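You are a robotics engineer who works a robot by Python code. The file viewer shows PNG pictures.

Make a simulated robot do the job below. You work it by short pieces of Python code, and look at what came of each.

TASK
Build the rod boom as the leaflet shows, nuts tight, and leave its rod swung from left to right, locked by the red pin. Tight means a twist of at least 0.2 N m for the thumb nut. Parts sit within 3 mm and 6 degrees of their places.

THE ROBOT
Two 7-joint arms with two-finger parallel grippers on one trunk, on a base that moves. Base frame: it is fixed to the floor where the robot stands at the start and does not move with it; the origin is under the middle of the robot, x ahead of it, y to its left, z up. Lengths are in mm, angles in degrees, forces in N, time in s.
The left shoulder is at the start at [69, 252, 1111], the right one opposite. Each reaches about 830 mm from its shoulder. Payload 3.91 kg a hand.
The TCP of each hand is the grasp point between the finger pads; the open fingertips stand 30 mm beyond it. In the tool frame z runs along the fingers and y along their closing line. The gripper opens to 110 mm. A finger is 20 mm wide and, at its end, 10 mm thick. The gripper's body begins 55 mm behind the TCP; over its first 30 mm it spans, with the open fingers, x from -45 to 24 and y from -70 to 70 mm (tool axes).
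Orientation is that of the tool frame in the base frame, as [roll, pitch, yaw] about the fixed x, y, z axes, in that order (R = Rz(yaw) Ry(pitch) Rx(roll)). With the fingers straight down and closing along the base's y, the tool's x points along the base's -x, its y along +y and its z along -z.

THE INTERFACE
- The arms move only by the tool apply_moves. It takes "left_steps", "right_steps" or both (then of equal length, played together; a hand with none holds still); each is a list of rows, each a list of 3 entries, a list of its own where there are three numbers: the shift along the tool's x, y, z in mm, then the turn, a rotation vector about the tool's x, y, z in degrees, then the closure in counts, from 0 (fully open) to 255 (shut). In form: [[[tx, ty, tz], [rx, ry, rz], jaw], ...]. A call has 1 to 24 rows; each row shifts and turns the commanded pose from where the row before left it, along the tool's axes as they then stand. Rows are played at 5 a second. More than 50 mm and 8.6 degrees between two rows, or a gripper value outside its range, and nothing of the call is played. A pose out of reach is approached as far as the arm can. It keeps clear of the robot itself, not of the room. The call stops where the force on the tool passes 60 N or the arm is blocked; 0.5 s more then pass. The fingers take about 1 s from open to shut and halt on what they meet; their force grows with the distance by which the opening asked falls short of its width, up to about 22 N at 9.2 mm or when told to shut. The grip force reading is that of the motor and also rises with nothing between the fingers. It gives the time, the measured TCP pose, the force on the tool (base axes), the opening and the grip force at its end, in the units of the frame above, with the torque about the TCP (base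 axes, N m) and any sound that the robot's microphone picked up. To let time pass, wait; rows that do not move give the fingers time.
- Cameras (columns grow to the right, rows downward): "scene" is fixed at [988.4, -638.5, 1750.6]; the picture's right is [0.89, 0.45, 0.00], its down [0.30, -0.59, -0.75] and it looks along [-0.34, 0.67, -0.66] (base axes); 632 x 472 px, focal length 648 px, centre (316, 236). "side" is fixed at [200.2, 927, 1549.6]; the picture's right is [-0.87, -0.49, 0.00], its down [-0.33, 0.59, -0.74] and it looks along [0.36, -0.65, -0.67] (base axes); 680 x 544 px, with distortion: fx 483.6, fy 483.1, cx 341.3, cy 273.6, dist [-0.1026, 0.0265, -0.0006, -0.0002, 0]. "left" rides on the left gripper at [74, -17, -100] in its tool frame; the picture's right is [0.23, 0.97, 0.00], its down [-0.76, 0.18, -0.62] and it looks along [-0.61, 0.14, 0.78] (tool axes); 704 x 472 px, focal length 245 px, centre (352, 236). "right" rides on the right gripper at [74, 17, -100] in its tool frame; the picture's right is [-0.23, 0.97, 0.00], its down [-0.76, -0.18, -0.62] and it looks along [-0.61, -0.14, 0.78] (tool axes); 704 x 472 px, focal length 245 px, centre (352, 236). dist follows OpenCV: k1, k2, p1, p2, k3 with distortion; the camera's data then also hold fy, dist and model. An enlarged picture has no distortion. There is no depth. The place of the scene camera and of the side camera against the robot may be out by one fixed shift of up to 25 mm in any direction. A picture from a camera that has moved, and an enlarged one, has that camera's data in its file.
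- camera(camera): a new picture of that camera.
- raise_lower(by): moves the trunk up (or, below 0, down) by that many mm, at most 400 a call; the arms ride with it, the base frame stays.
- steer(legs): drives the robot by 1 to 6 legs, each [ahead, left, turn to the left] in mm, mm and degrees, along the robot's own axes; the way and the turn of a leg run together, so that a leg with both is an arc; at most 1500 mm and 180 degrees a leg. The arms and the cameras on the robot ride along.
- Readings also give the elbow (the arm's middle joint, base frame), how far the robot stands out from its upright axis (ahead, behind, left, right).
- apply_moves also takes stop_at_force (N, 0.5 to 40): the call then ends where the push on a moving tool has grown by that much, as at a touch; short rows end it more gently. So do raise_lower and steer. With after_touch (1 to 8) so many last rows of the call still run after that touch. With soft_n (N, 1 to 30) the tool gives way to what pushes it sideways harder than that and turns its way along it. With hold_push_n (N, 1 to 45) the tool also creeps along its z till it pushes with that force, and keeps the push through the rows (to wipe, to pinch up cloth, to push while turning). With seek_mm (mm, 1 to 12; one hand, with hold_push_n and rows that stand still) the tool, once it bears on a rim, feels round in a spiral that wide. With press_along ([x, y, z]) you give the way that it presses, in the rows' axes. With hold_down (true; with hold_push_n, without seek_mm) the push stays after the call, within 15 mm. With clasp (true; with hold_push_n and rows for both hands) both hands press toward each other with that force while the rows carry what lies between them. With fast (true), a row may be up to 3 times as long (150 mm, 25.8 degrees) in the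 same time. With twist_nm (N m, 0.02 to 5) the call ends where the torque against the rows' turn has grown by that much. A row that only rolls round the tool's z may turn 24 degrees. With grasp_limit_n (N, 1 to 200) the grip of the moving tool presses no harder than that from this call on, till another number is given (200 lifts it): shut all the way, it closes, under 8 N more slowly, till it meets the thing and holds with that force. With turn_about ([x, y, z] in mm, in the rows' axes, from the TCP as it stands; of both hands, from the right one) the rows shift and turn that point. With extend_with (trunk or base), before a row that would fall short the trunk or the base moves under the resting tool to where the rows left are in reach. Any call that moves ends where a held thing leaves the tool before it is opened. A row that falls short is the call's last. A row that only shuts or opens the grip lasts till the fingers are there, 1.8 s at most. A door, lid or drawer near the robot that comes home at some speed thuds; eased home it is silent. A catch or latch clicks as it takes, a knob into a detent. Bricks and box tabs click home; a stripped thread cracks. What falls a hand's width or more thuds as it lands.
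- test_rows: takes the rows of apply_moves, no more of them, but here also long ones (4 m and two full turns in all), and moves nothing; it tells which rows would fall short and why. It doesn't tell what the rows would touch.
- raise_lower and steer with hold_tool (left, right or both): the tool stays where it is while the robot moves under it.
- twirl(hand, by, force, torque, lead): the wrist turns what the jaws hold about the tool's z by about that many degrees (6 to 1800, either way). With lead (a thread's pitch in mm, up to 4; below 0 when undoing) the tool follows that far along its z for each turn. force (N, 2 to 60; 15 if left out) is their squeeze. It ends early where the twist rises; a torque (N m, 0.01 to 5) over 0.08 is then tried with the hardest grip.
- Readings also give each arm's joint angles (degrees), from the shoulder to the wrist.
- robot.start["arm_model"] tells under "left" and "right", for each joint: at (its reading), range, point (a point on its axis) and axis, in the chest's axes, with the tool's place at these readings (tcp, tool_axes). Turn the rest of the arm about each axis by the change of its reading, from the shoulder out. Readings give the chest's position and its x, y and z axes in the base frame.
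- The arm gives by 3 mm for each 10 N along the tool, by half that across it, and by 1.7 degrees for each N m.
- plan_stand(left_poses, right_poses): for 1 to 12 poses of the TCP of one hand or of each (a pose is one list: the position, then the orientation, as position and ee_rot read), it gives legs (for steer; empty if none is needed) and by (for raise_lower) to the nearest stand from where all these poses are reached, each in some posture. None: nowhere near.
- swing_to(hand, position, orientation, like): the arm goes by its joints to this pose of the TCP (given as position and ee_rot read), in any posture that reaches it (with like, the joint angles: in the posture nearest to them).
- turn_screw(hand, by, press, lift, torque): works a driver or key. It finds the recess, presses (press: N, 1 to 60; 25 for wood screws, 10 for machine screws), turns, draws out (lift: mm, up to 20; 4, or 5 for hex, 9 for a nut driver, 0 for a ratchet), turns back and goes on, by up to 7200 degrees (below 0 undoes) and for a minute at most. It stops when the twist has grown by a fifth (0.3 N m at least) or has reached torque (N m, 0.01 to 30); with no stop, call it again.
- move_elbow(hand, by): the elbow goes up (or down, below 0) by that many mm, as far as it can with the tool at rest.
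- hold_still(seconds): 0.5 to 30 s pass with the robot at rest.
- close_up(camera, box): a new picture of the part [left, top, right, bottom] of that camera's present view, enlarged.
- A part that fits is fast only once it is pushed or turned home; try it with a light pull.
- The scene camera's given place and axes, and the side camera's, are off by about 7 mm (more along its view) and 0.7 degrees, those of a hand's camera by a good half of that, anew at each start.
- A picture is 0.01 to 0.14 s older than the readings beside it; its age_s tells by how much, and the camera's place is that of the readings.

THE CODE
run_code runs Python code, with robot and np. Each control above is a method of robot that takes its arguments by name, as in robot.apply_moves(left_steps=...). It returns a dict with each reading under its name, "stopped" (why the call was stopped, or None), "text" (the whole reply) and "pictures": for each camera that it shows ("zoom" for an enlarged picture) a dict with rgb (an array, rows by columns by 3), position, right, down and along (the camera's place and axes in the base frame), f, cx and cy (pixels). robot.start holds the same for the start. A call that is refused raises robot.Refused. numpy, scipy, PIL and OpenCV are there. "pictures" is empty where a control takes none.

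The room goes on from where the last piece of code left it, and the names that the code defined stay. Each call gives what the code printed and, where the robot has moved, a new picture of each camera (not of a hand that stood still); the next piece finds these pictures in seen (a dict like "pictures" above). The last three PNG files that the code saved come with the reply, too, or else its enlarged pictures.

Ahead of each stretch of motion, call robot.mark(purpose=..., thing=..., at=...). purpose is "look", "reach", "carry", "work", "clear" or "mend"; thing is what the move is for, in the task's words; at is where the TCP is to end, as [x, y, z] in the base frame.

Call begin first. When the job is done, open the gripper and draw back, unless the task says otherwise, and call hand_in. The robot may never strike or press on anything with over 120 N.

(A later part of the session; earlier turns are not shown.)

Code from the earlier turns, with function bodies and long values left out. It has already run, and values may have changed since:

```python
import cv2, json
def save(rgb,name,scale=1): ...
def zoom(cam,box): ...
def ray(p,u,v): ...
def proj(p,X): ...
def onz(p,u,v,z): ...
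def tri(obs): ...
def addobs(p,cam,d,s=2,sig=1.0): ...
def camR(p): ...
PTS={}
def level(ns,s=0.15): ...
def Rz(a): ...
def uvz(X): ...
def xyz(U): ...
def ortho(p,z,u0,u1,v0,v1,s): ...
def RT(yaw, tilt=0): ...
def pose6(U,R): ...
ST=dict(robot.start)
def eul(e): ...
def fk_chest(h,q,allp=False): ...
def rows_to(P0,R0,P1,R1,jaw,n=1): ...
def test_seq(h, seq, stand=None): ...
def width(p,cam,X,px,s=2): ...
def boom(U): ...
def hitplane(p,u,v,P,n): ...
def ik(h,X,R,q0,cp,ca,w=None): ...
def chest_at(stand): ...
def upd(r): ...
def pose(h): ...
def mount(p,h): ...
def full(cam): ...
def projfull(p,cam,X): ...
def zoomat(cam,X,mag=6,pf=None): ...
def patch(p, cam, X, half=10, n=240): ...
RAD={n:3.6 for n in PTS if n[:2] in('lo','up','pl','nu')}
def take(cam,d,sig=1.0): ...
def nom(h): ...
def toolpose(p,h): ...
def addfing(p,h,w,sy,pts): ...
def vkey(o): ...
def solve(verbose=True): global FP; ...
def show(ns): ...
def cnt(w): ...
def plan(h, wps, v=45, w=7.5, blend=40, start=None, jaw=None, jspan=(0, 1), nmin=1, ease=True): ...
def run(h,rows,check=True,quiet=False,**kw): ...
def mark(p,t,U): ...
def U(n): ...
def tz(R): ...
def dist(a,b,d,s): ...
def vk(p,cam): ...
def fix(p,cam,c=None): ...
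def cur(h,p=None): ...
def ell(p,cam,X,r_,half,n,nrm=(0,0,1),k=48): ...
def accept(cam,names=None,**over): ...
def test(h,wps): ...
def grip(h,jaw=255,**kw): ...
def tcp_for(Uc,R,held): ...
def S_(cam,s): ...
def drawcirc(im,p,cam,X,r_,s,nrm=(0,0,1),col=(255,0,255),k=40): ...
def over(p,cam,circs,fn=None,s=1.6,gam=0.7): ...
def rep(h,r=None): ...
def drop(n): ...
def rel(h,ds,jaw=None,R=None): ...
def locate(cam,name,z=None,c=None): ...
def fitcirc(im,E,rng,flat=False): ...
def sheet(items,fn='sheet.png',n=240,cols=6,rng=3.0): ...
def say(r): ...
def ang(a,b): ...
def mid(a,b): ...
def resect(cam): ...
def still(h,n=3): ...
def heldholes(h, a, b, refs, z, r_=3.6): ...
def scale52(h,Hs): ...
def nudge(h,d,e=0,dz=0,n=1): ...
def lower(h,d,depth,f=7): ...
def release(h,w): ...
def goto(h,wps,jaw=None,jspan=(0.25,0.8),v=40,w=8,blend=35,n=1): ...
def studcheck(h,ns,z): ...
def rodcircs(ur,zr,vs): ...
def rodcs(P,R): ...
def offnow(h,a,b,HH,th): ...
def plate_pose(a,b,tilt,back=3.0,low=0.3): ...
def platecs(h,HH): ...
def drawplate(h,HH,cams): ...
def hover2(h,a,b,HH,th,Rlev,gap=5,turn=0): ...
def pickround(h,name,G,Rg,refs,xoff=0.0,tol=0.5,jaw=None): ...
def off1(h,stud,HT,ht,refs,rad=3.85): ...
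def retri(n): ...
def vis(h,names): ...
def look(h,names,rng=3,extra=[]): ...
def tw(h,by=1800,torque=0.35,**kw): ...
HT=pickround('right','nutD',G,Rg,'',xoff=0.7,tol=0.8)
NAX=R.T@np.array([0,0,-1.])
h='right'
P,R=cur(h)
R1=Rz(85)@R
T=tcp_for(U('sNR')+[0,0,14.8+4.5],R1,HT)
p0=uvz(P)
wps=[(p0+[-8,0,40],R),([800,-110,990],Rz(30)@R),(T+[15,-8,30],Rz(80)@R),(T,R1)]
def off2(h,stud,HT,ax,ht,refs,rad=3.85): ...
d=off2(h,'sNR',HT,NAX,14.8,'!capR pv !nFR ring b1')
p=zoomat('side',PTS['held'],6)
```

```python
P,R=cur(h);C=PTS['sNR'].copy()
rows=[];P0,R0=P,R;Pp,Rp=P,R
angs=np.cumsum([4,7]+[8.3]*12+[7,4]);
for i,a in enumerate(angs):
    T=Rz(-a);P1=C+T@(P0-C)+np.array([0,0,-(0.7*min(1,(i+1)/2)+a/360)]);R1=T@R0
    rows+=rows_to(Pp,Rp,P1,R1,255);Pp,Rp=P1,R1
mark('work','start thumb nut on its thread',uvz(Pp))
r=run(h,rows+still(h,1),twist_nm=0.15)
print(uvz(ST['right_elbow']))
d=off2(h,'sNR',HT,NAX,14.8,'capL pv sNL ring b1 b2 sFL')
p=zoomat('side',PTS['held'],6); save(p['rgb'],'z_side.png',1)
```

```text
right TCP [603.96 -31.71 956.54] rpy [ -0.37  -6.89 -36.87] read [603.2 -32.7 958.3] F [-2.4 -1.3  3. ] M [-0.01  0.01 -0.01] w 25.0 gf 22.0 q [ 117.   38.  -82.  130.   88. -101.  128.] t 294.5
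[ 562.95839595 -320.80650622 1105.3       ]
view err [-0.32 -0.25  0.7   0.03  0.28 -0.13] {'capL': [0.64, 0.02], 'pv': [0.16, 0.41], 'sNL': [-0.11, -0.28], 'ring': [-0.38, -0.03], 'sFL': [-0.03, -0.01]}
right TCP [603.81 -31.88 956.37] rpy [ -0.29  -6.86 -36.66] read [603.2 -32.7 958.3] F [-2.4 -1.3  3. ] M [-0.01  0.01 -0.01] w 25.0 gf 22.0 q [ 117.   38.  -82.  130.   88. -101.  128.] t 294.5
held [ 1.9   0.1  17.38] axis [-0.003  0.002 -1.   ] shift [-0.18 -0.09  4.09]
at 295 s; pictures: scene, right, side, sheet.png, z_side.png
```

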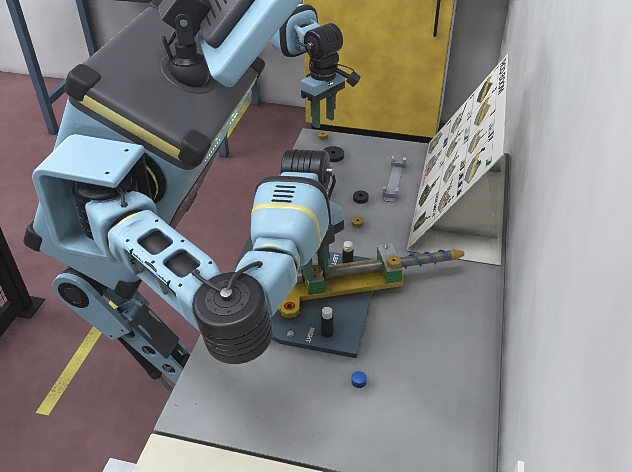

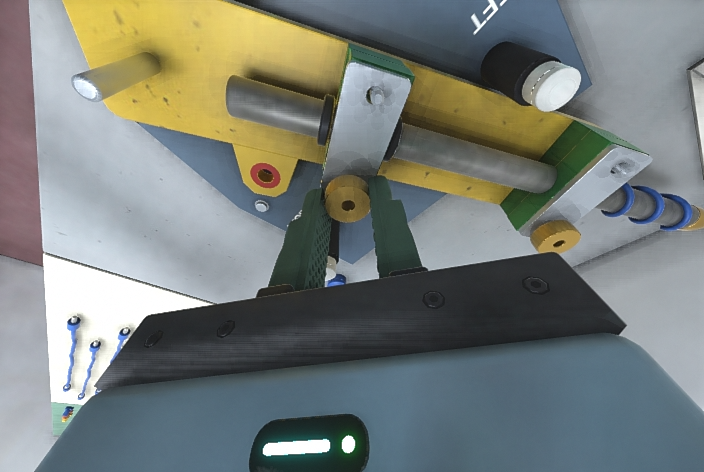

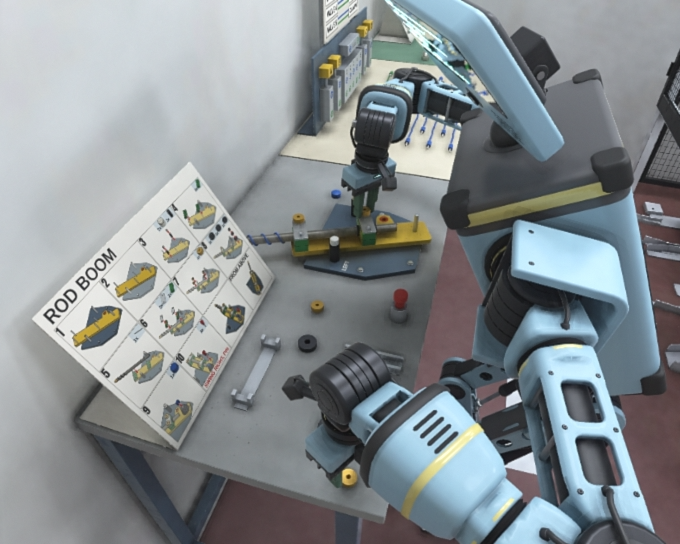

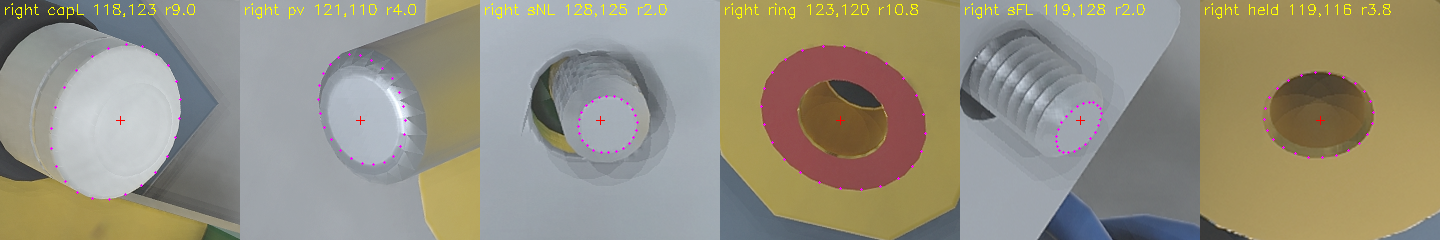

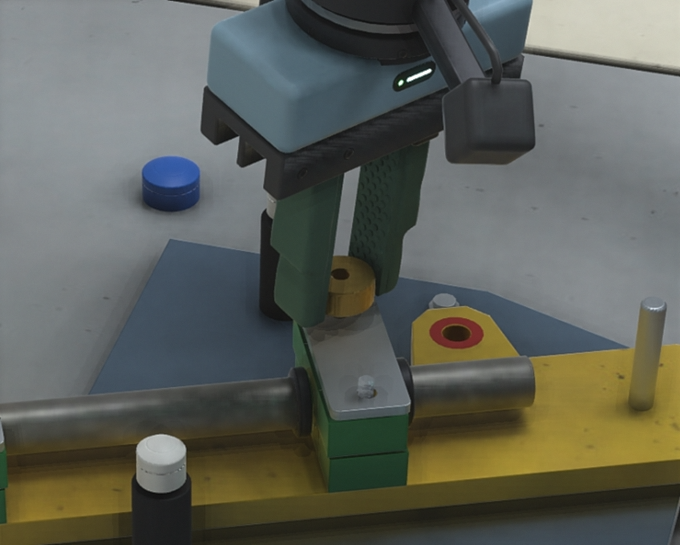

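```python
release(h,37)
c=U('sNR');T=np.array([c[0],c[1],957.3])
mark('work','tighten thumb nut',T)
r=goto(h,[(T,RT(92))],w=8.4)
PTS['nNR']=xyz([c[0],c[1],939.2]);RAD['nNR']=3.85
look(h,'!capR pv !nFR ring b1',extra=[(h,'nNR'),('side','nNR')])
P,R=cur(h)
for z in (938.5,939.5): print(z,uvz(locate(h,'nNR',z=z)).round(2),uvz(locate('side','nNR',z=z)).round(2))
print('axis offset',(U('sNR')-uvz(P+R[:,2]*22))[:2])
```

```text
right TCP [603.72 -31.52 957.61] rpy [ 0.    0.06 92.1 ] read [603.3 -32.5 958.8] F [ 0.4 -0.1 -0.1] M [ 0.01 -0.01  0.02] w 36.9 gf 0.0 q [114.  40. -79. 128.  92. -99.  -5.] t 299.3
view err [ 0.82  0.19  1.81  0.06 -0.02  0.14] {'pv': [-0.71, 0.47], 'ring': [0.27, -0.18], 'b1': [0.26, -0.1], 'capR': [-0.02, 0.07], 'nFR': [-0.12, -0.01]}
right TCP [603.64 -30.52 956.92] rpy [ 0.03  0.13 91.88] read [603.3 -32.5 958.8] F [ 0.4 -0.1 -0.1] M [ 0.01 -0.01  0.02] w 36.9 gf 0.0 q [114.  40. -79. 128.  92. -99.  -5.] t 299.3
938.5 [604.05 -31.68 938.5 ] [603.94 -33.3  938.5 ]
939.5 [603.91 -32.29 939.5 ] [603.62 -31.9  939.5 ]
axis offset [ 0.1240254  -1.47192086]
at 299 s; pictures: scene, right, side, sheet.png
```

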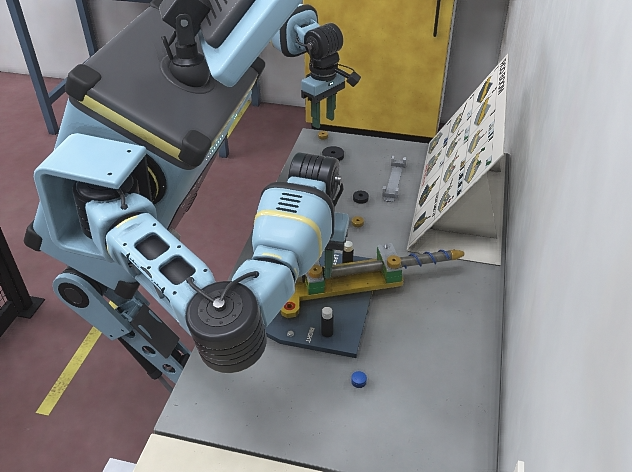

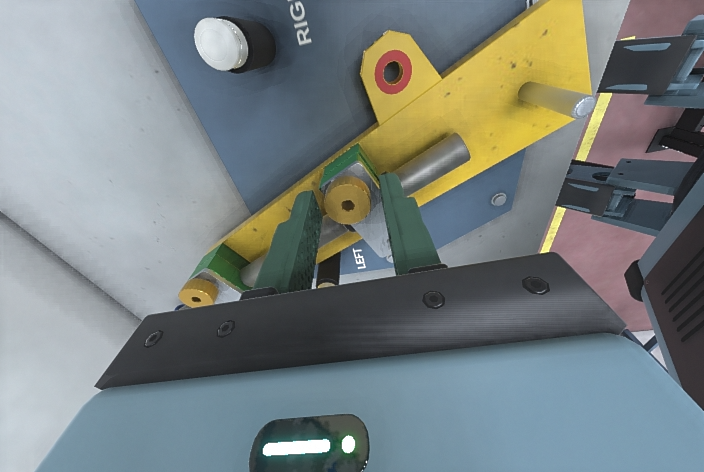

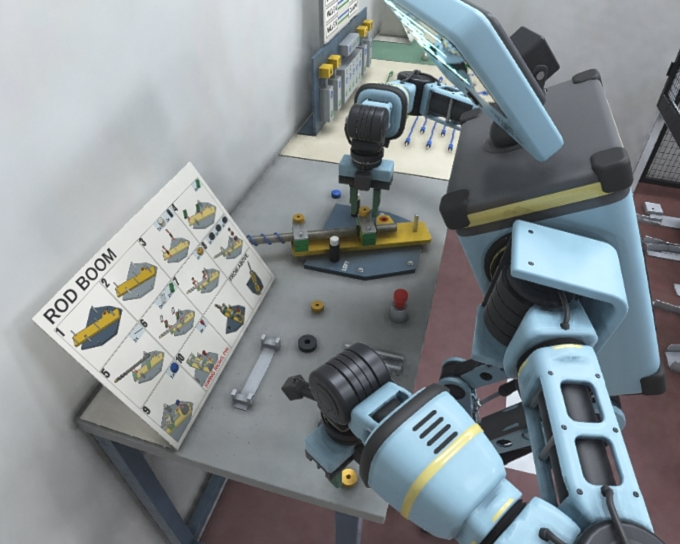

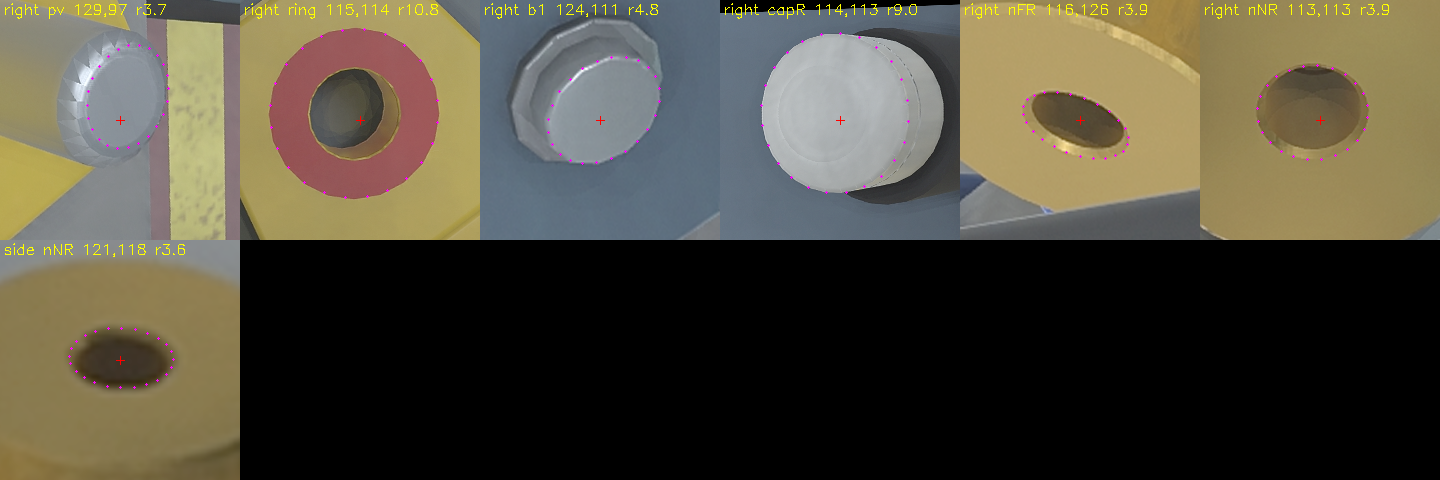

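```python
run(h,rel(h,[[0.15,-1.3,0]],jaw=cnt(32)),quiet=True)
r=tw(h,torque=0.27)
print(uvz(ST['right_elbow']))
```

```text
stopped: None {'fingers rolled': 1230.0, 'strokes': 8}
right TCP [604.45 -32.67 953.52] rpy [  0.37  -0.64 -58.38] read [602.6 -33.  955.3] F [0.4 0.1 0.4] M [-0.03 -0.02 -0.02] w 38.8 gf 0.1 q [  96.   35.  -59.  128.   84. -115.  145.] t 366.3
[ 555.73530041 -308.31303229 1014.8       ]
at 366 s; pictures: scene, right, side
```

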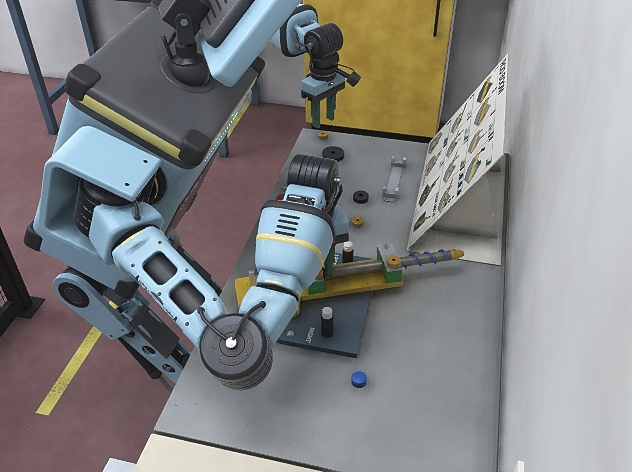

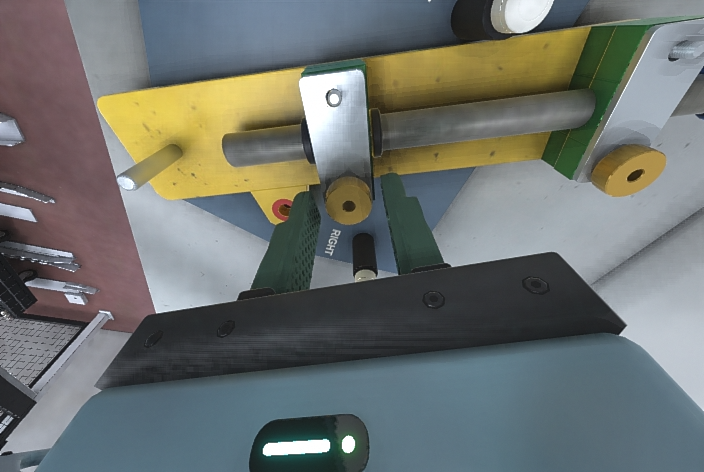

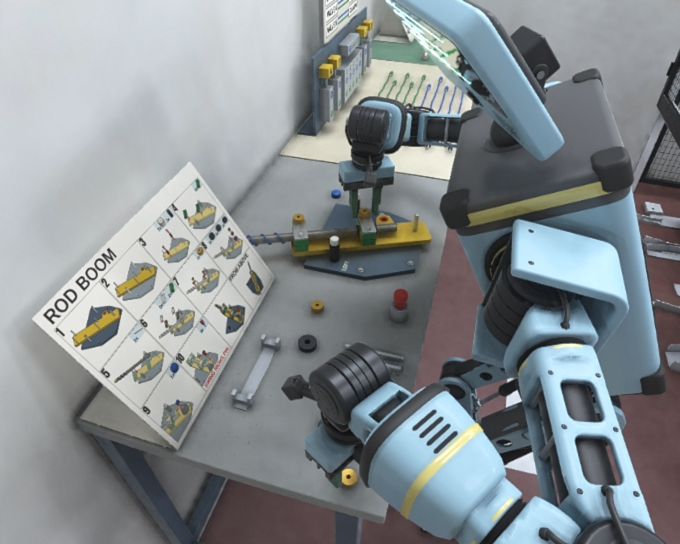

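```python
PTS['nNR']=xyz([c[0],c[1],935.8])
look(h,'sNL pv nFR',extra=[(h,'nNR'),('side','nNR')])
for z in (935,936): print(z,uvz(locate(h,'nNR',z=z)).round(2),uvz(locate('side','nNR',z=z)).round(2))
r=tw(h,torque=0.27)
print(uvz(ST['right_elbow']))
```

```text
view err [-0.02  0.03  0.3  -0.   -0.01 -0.01] {'sNL': [-0.0, -0.15], 'pv': [0.02, 0.07], 'nFR': [-0.02, 0.04]}
right TCP [603.94 -32.7  954.  ] rpy [  0.31  -0.62 -58.46] read [602.6 -33.  955.3] F [0.4 0.1 0.4] M [-0.03 -0.02 -0.02] w 38.8 gf 0.1 q [  96.   35.  -59.  128.   84. -115.  145.] t 366.3
935 [604.   -32.46 935.  ] [603.98 -33.34 935.  ]
936 [603.81 -31.85 936.  ] [603.67 -31.94 936.  ]
stopped: it turns too hard, or the strokes slip, at about 0.23 N m {'fingers rolled': 235.0, 'strokes': 4}
right TCP [604.69 -31.63 952.43] rpy [-0.32 -0.01 55.12] read [603.5 -31.  954.4] F [ 0.4  0.4 -0.3] M [0. 0. 0.] w 39.0 gf 0.0 q [  96.   35.  -60.  128.   85. -114.   31.] t 398.3
[ 554.14968463 -307.6305203  1020.3       ]
at 398 s; pictures: scene, right, side, sheet.png
```

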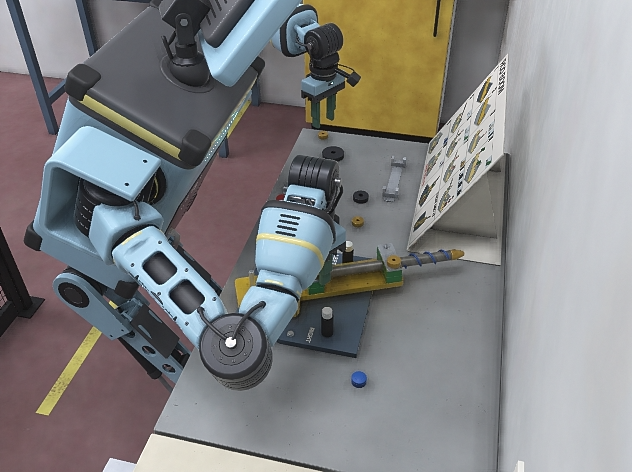

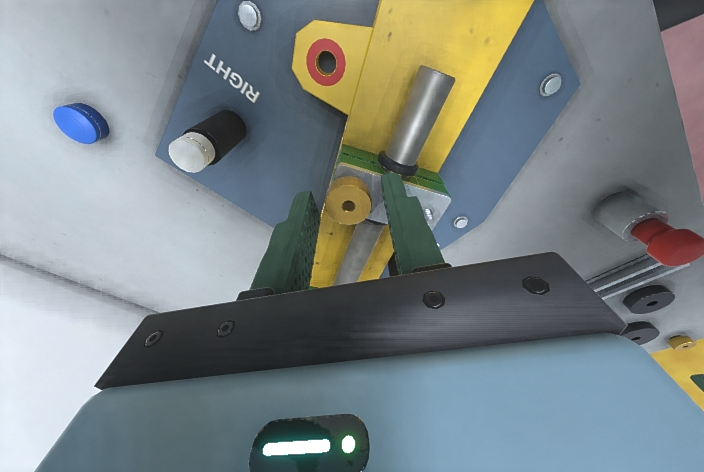

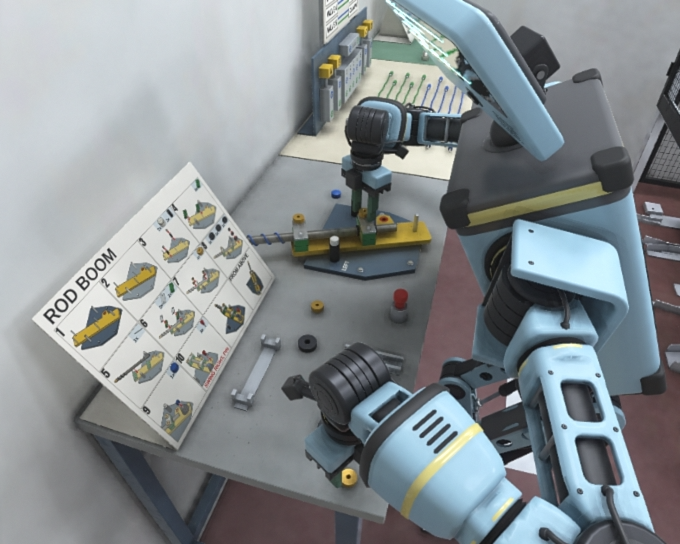

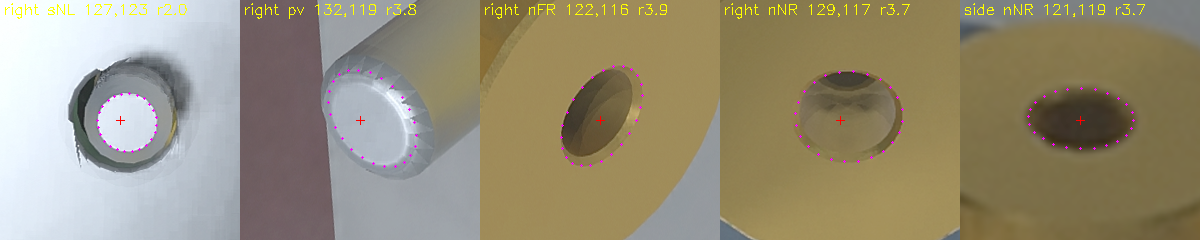

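```python
r=grip(h)
r=run(h,[[[0,0,0],[0,0,2.5],255]]*20,twist_nm=0.32)
print(r['text'][-300:])
r=upd(robot.hold_still(seconds=0.5));rep(h,r)
```

```text
right TCP [604.68 -31.62 952.43] rpy [-0.31 -0.01 55.13] read [603.5 -31.  954.4] F [-0.1  0.   0.3] M [-0.01 -0.04  0.  ] w 25.0 gf 22.3 q [  96.   35.  -60.  128.   85. -114.   31.] t 398.9
  STOP None {'right_mean force': [0.33, -0.13, 0.23]}
right TCP [605.17 -32.78 952.4 ] rpy [-0.01 -0.14  5.14] read [603.5 -32.3 953.3] F [ 0.4 -0.6  0. ] M [ 0.05 -0.    0.09] w 24.7 gf 22.1 q [ 112.   40.  -77.  128.   91. -100.   82.] t 405.2
a turn about the tool's z of: [90.0, -250.0]
trunk travel left (down, up): [-380.0, 135.0]
robot x, y, heading: [187.8, 156.4, 13.0]
stands out: [437.0, 298.0, 644.0, 513.0]
chest position: [234.9, 171.4, 1125.1]
chest axes: [[0.8555, 0.1985, -0.4782], [-0.226, 0.9741, 0.0], [0.4658, 0.108, 0.8783]]
right TCP [605.18 -32.72 952.39] rpy [-0.01 -0.13  5.12] read [603.5 -32.3 953.3] F [-0.8 -0.6  0.5] M [ 0.01 -0.    0.02] w 24.7 gf 22.2 q [ 112.   40.  -77.  128.   91. -100.   82.] t 405.7
  STOP None {'right_mean force': [-0.24, -0.4, -0.49]}
at 406 s; pictures: scene, right, side
```

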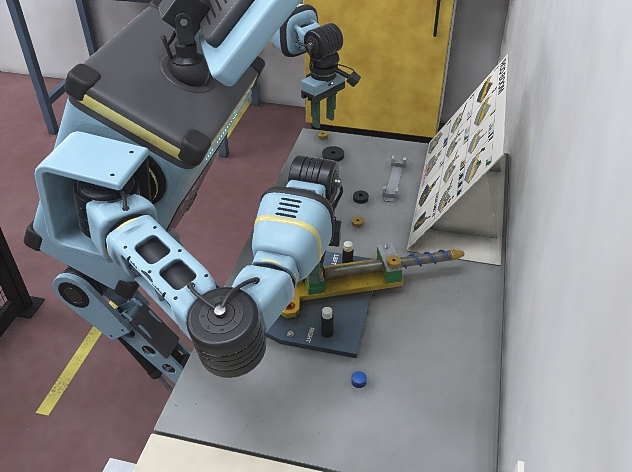

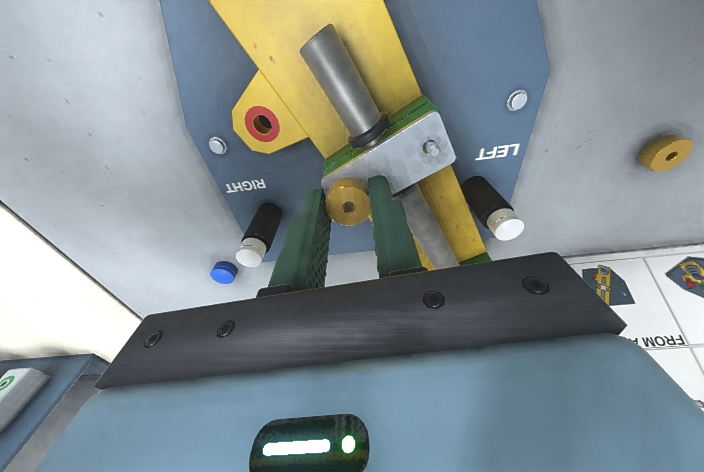

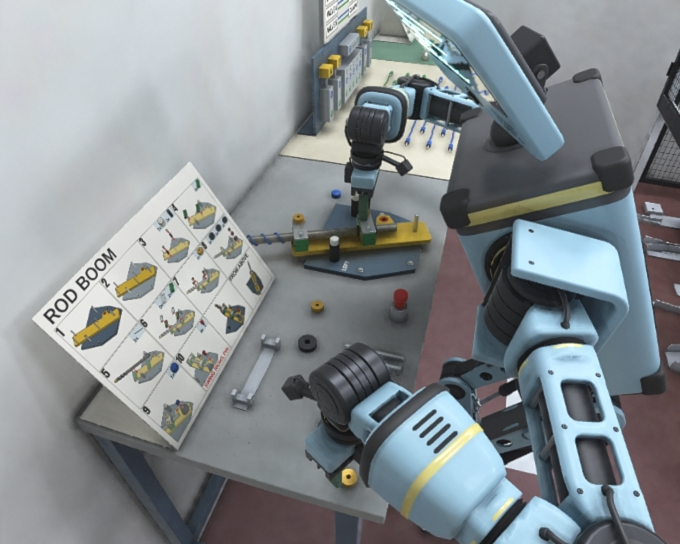

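```python
PTS['nNR']=xyz([c[0],c[1],935.0])
look(h,'sNL capL capR ring b2 b4',extra=[(h,'nNR')])
box=[315,168,385,232]
a0=zoom('right',box)['rgb'].copy()
r=run(h,[[[0,0,0],[0,0,3],255]]*10,twist_nm=0.24)
a1=zoom('right',box)['rgb'].copy()
def enh(a):
    g=cv2.cvtColor(a,cv2.COLOR_RGB2GRAY).astype(np.float32);hp=cv2.GaussianBlur(g,(0,0),1.2)-cv2.GaussianBlur(g,(0,0),12)
    return np.dstack([np.clip(128+hp*14,0,255).astype(np.uint8)]*3)
save(np.vstack([np.hstack([a0,a1]),np.hstack([enh(a0),enh(a1)])]),'cmp.png',1)
```

```text
view err [ 0.82 -0.79 -0.2  -0.07  0.03 -0.04] {'sNL': [-0.2, -0.22], 'capL': [0.17, 0.17], 'capR': [0.08, 0.19], 'ring': [0.07, 0.01], 'b2': [-0.17, -0.01], 'b4': [-0.01, -0.16]}
right TCP [604.36 -31.98 952.73] rpy [-0.07 -0.2   5.1 ] read [603.5 -32.3 953.3] F [-0.8 -0.6  0.5] M [ 0.01 -0.    0.02] w 24.7 gf 22.2 q [ 112.   40.  -77.  128.   91. -100.   82.] t 405.7
right TCP [605.08 -32.28 951.4 ] rpy [ 0.06 -0.16 -2.43] read [603.5 -32.4 953.3] F [ 0.4  1.8 -0.4] M [ 0.   -0.03 -0.12] w 24.6 gf 21.9 q [ 111.   40.  -77.  128.   91. -100.   89.] t 406.9
  STOP stopped in row 4 (right hand): the torque grew by the amount asked; the commanded pose is now the measured one {'stopped in row 4 (right hand)': 'the torque grew by the amount asked; the commanded pose is now the measured one'}
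at 407 s; pictures: scene, right, side, sheet.png, cmp.png
```

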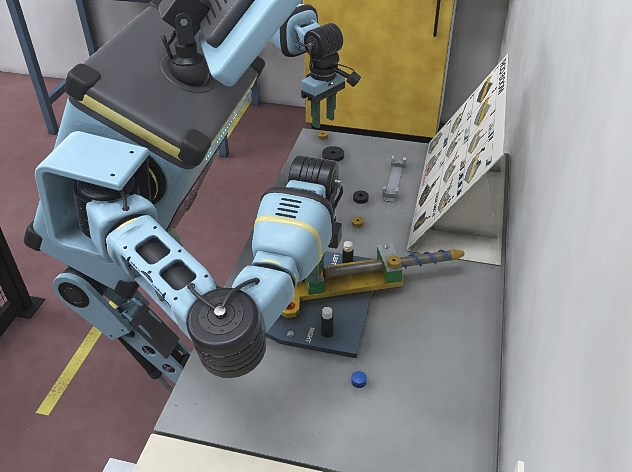

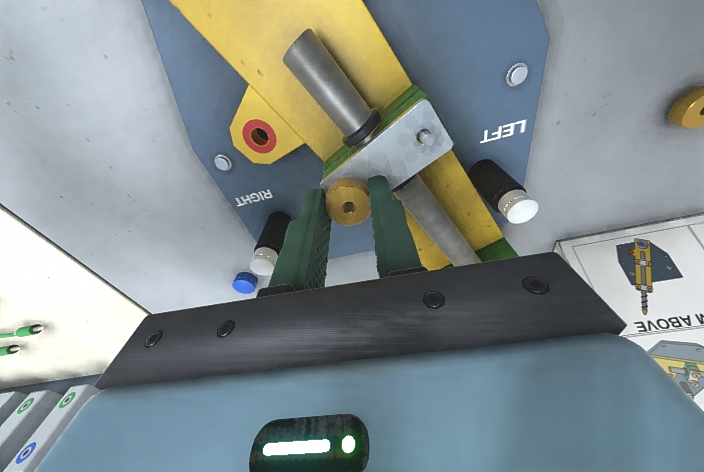

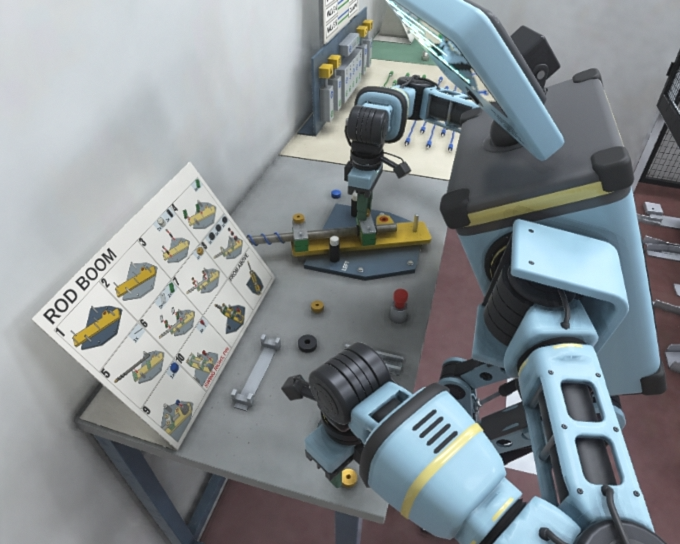

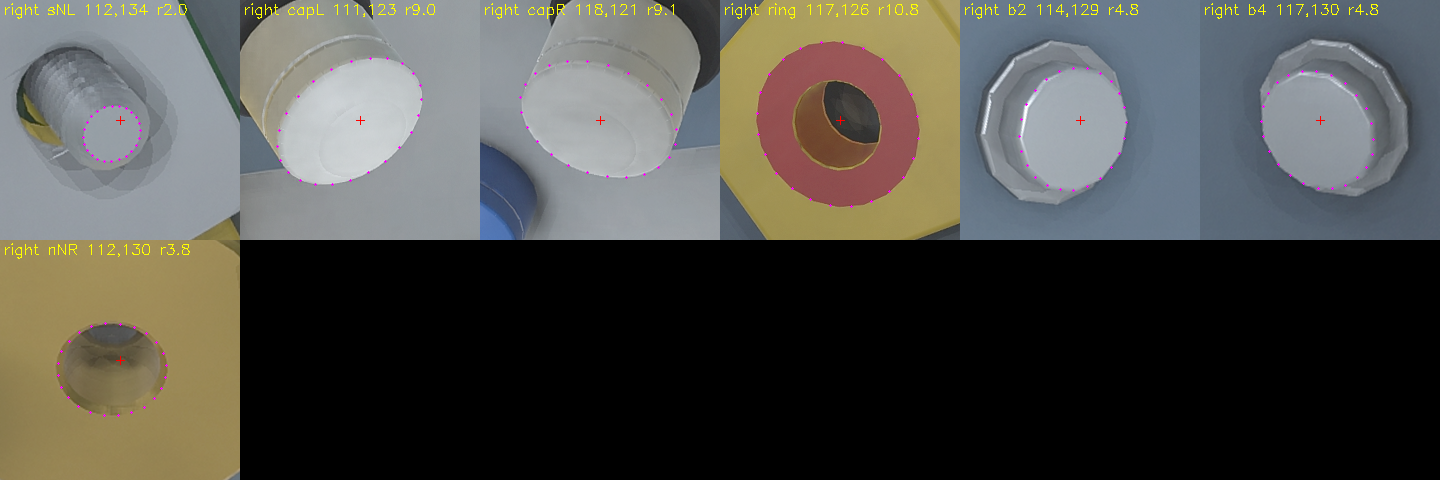

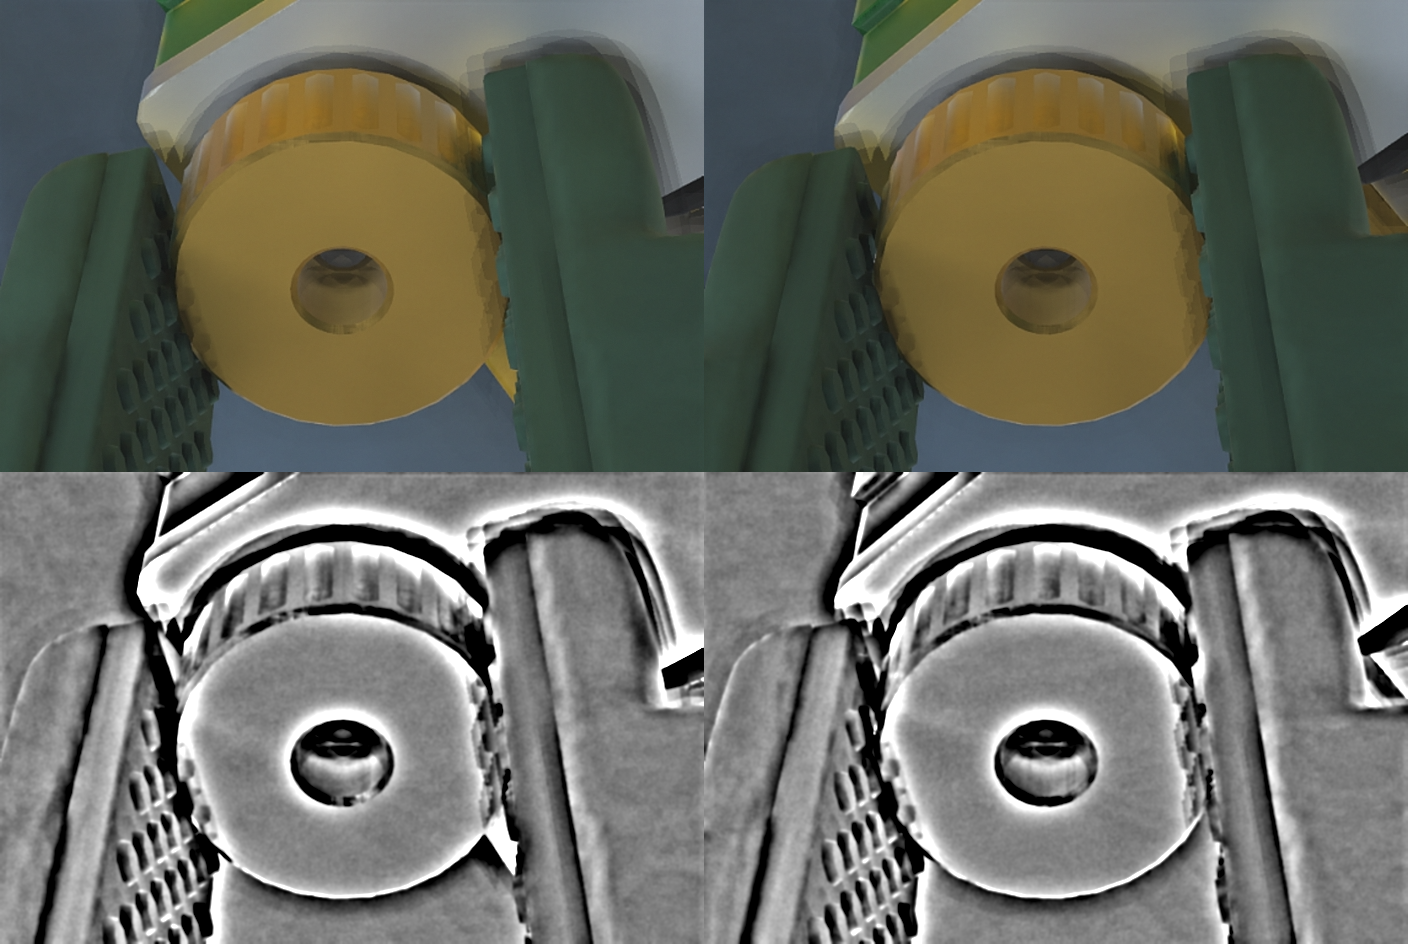

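```python
release(h,42)
P,R=cur(h);p0=uvz(P)
mark('clear','tightened thumb nut',[800,-194,985])
r=goto(h,[(p0+[0,0,40],R),([800,-194,985],RT(30))],blend=22)
print(uvz(ST['right_elbow']))
h='left'
look(h,'nutC dL dM dS')
Rg=RT(150);G=tcp_for(U('nutC'),Rg,np.array([0,0,18.6]));print(G)
```

```text
right TCP [ 798.98 -193.52  985.41] rpy [ 0.11  0.06 30.28] read [ 797.5 -193.8  986.2] F [0.9 0.2 0.7] M [ 0.01 -0.02  0.  ] w 41.4 gf 0.2 q [ 117.   45.  -77.   83.   87. -101.    7.] t 409.8
[ 539.35551393 -353.76578353 1115.8       ]
view err [-0.28  1.    0.75 -0.01  0.01  0.04] {'nutC': [0.03, -0.03], 'dL': [-0.07, -0.0], 'dM': [0.04, 0.05]}
left TCP [480.84 545.65 924.59] rpy [  0.43   0.14 150.1 ] read [479.3 545.8 924.5] F [ 0.3  0.7 -1. ] M [ 0.02 -0.   -0.01] w 41.9 gf 0.1 q [124. 109. -95. 142. -91.  91.   3.] t 409.8
[480.98590848 542.18719023 883.35444436]
at 410 s; pictures: scene, right, side, sheet.png
```

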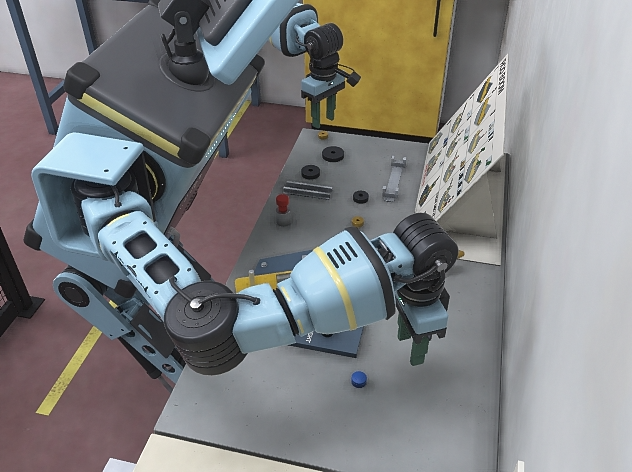

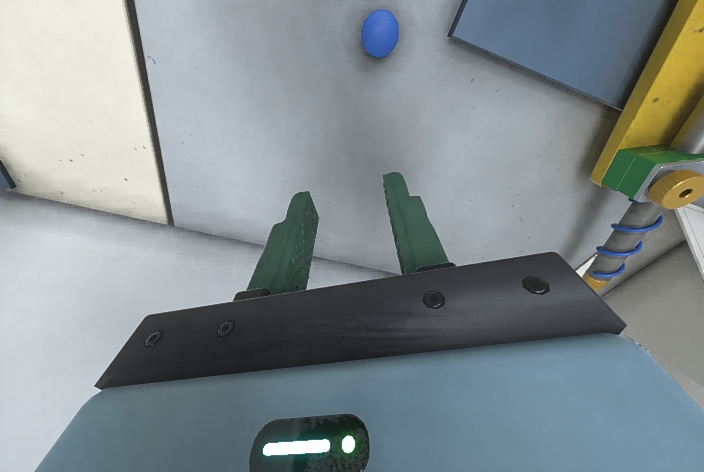

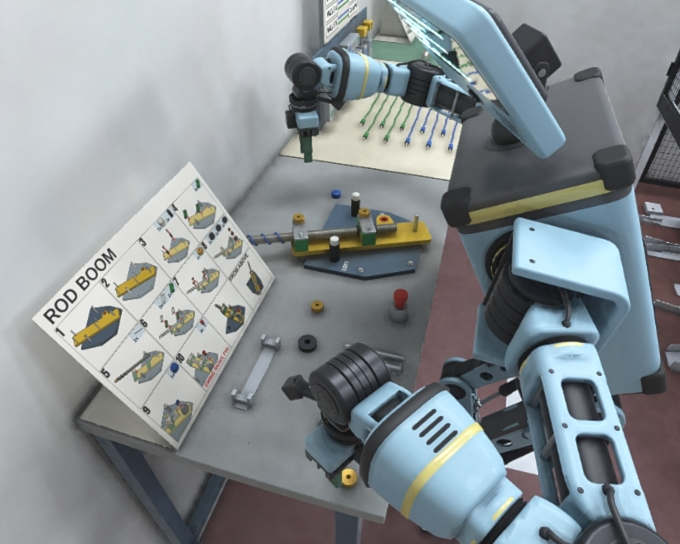

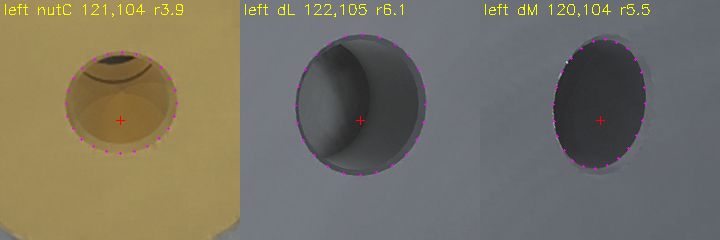

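```python
mark('reach','third thumb nut',G)
HT=pickround('left','nutC',G,Rg,'dL dM',xoff=0,tol=0.7)
P,R=cur(h);NAX=R.T@np.array([0,0,-1.]);print(NAX.round(3))
```

```text
left TCP [480.8  541.22 884.12] rpy [  0.13  -0.13 150.06] read [480.7 540.2 883.3] F [-0.2  0.6  0.1] M [-0.02 -0.01  0.02] w 41.9 gf 0.1 q [ 120.  108. -101.  142.  -98.   85.    5.] t 412.0
view err [ 0.08 -0.1  -0.19 -0.01  0.01 -0.03] {'nutC': [0.03, 0.04], 'dL': [-0.03, -0.04]}
left TCP [481.17 540.86 884.19] rpy [  0.12  -0.13 150.1 ] read [480.7 540.2 883.3] F [-0.2  0.6  0.1] M [-0.02 -0.01  0.02] w 41.9 gf 0.1 q [ 120.  108. -101.  142.  -98.   85.    5.] t 412.0
nutC in tool [-0.74 -1.14 19.44]
left TCP [480.86 541.   883.25] rpy [  0.07  -0.24 150.15] read [480.9 541.8 883.5] F [0.5 0.9 0.6] M [-0.01  0.   -0.04] w 24.6 gf 22.2 q [ 120.  108. -101.  142.  -98.   85.    5.] t 412.8
view err [-0.67  0.34  0.67 -0.01 -0.01 -0.  ] {'dL': [-0.01, 0.0]}
held top in tool [ 0.86 -0.25 18.16]
[ 0.004 -0.001  1.   ]
at 413 s; pictures: scene, left, side, sheet.png
```

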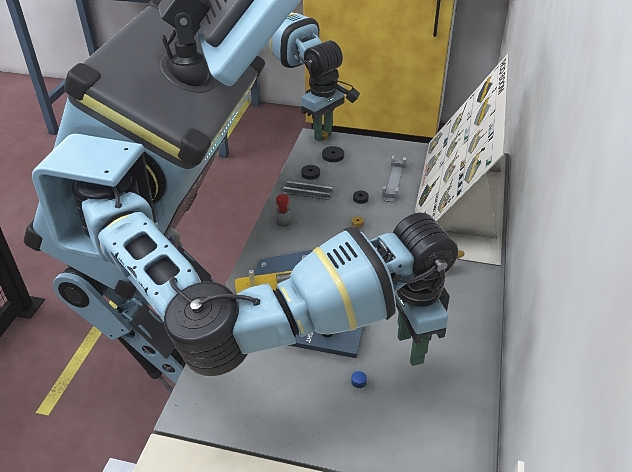

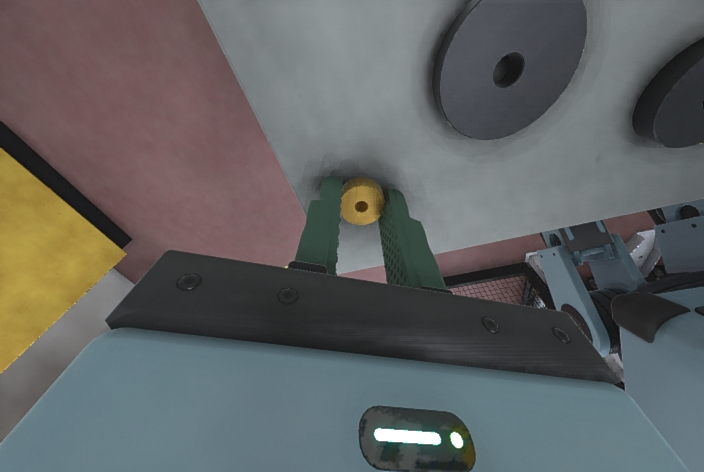

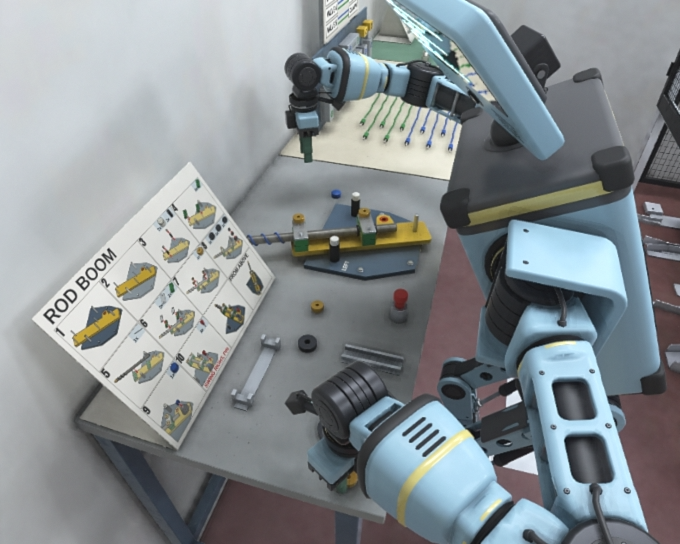

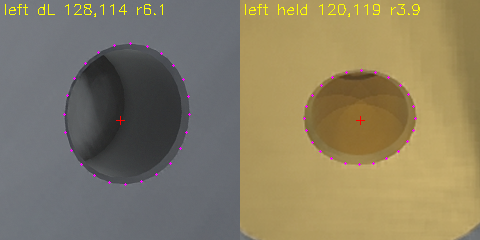

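```python
P,R=cur(h);p0=uvz(P)
R1=Rz(95-150)@R
T=tcp_for(U('sNL')+[0,0,14.8+4.5],R1,HT);print(T)
wps=[(p0+[5,0,45],R),([575,440,985],Rz(-10)@R),([600,180,995],Rz(-40)@R),(T+[2,15,28],Rz(-53)@R),(T,R1)]
print(test(h,wps))
mark('carry','thumb nut onto near left stud',T-[0,0,7])
r=goto(h,wps,blend=60)
print(uvz(ST['left_elbow']))
d=off2(h,'sNL',HT,NAX,14.8,'sFL capL capR pv nFR nNR ring b1 b2 b4')
p=zoomat('left',PTS['held'],4); save(p['rgb'],'z_h.png',1)
p=zoomat('scene',PTS['held'],6); save(p['rgb'],'z_scene.png',1)
```

```text
[581.39310056  15.87317728 965.60430701]
every row is in reach
left TCP [581.35  18.97 966.41] rpy [ 0.01 -0.02 95.14] read [580.9  16.9 967.5] F [-0.1  0.3  0. ] M [ 0.03  0.   -0.04] w 24.6 gf 21.9 q [126.  -2. -90. 100. -82.  89.  17.] t 416.8
[ 616.28076931  322.5503889  1162.1       ]
view err [ 0.81 -0.79 -0.5  -0.14  0.05 -0.09] {'sFL': [0.11, -0.04], 'capL': [-0.25, 0.43], 'pv': [-0.25, -0.23], 'nFR': [-0.04, -0.04], 'nNR': [0.11, 0.0], 'b1': [0.21, 0.05]}
left TCP [580.64  17.68 966.5 ] rpy [ 0.02 -0.16 95.24] read [580.9  16.9 967.5] F [-0.1  0.3  0. ] M [ 0.03  0.   -0.04] w 24.6 gf 21.9 q [126.  -2. -90. 100. -82.  89.  17.] t 416.8
held [ 0.8  -0.19 18.16] axis [ 0.001 -0.001 -1.   ] shift [ 0.79 -1.81 -5.4 ]
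at 417 s; pictures: scene, left, side, sheet.png, z_h.png, z_scene.png
```

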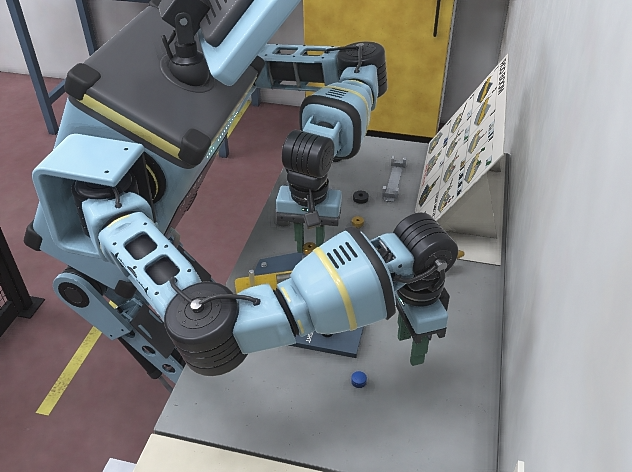

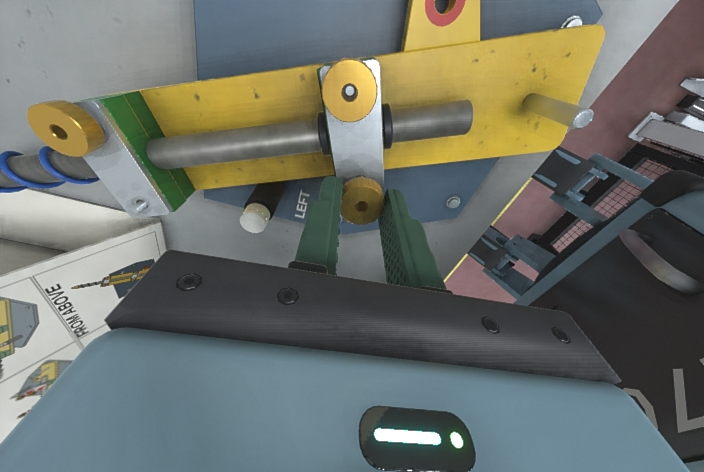

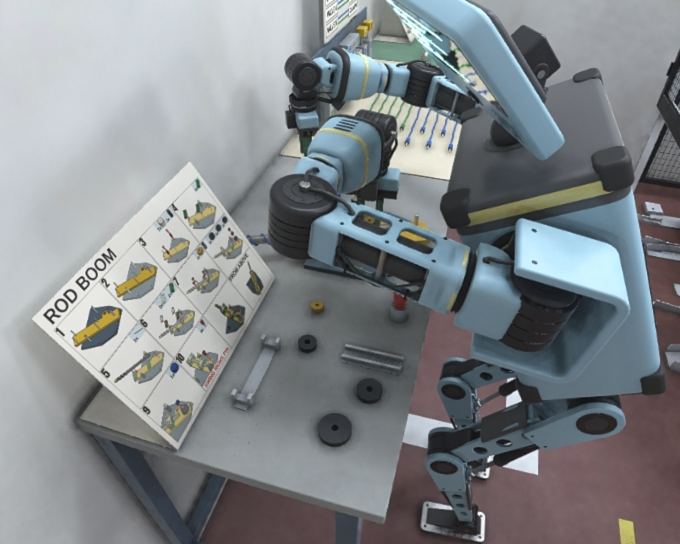

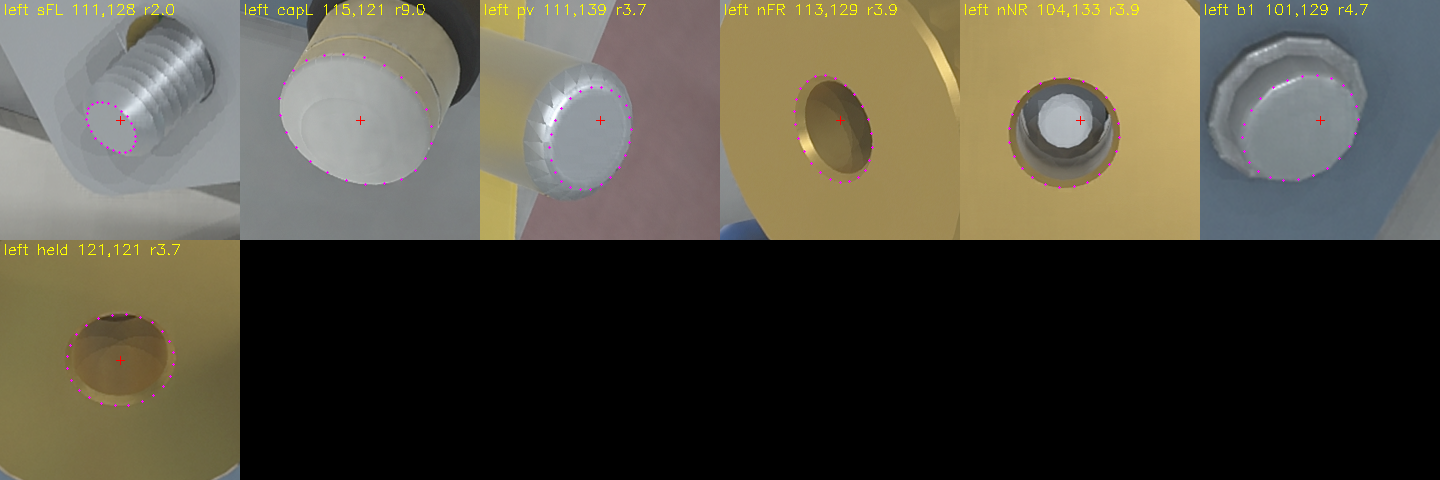

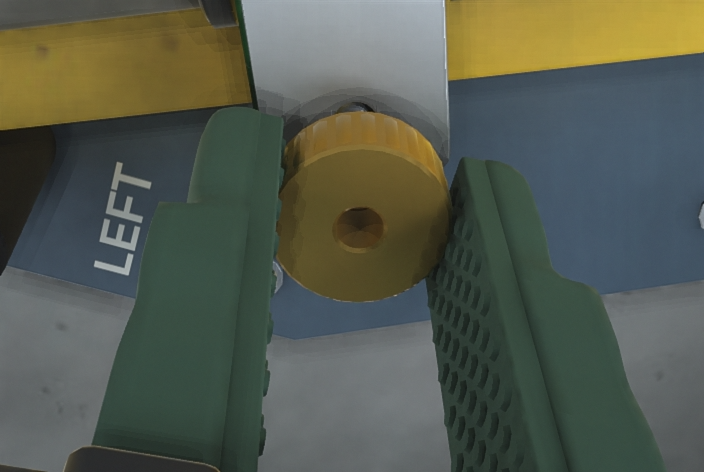

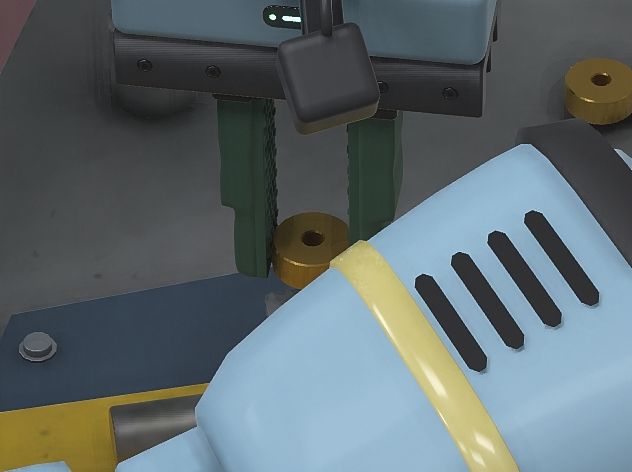

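```python
nudge(h,d,dz=-2)
d=off2(h,'sNL',HT,NAX,14.8,'sFL capL pv nFR nNR b1')
```

```text
view err [-0.49 -1.13 -0.2  -0.07 -0.03 -0.05] {'sFL': [0.1, -0.06], 'capL': [-0.17, 0.35], 'pv': [-0.29, -0.19], 'nFR': [-0.06, -0.04], 'nNR': [0.16, 0.04], 'b1': [0.15, 0.03]}
left TCP [581.11  15.81 963.95] rpy [ 0.06 -0.07 95.18] read [580.9  15.7 964.6] F [-0.3  0.5 -0.1] M [ 0.01 -0.    0.  ] w 24.6 gf 21.6 q [126.  -2. -90. 100. -82.  88.  17.] t 417.5
held [ 0.8  -0.19 18.16] axis [ 0.    -0.003 -1.   ] shift [ 0.35  0.11 -2.85]
at 418 s; pictures: scene, side, sheet.png
```

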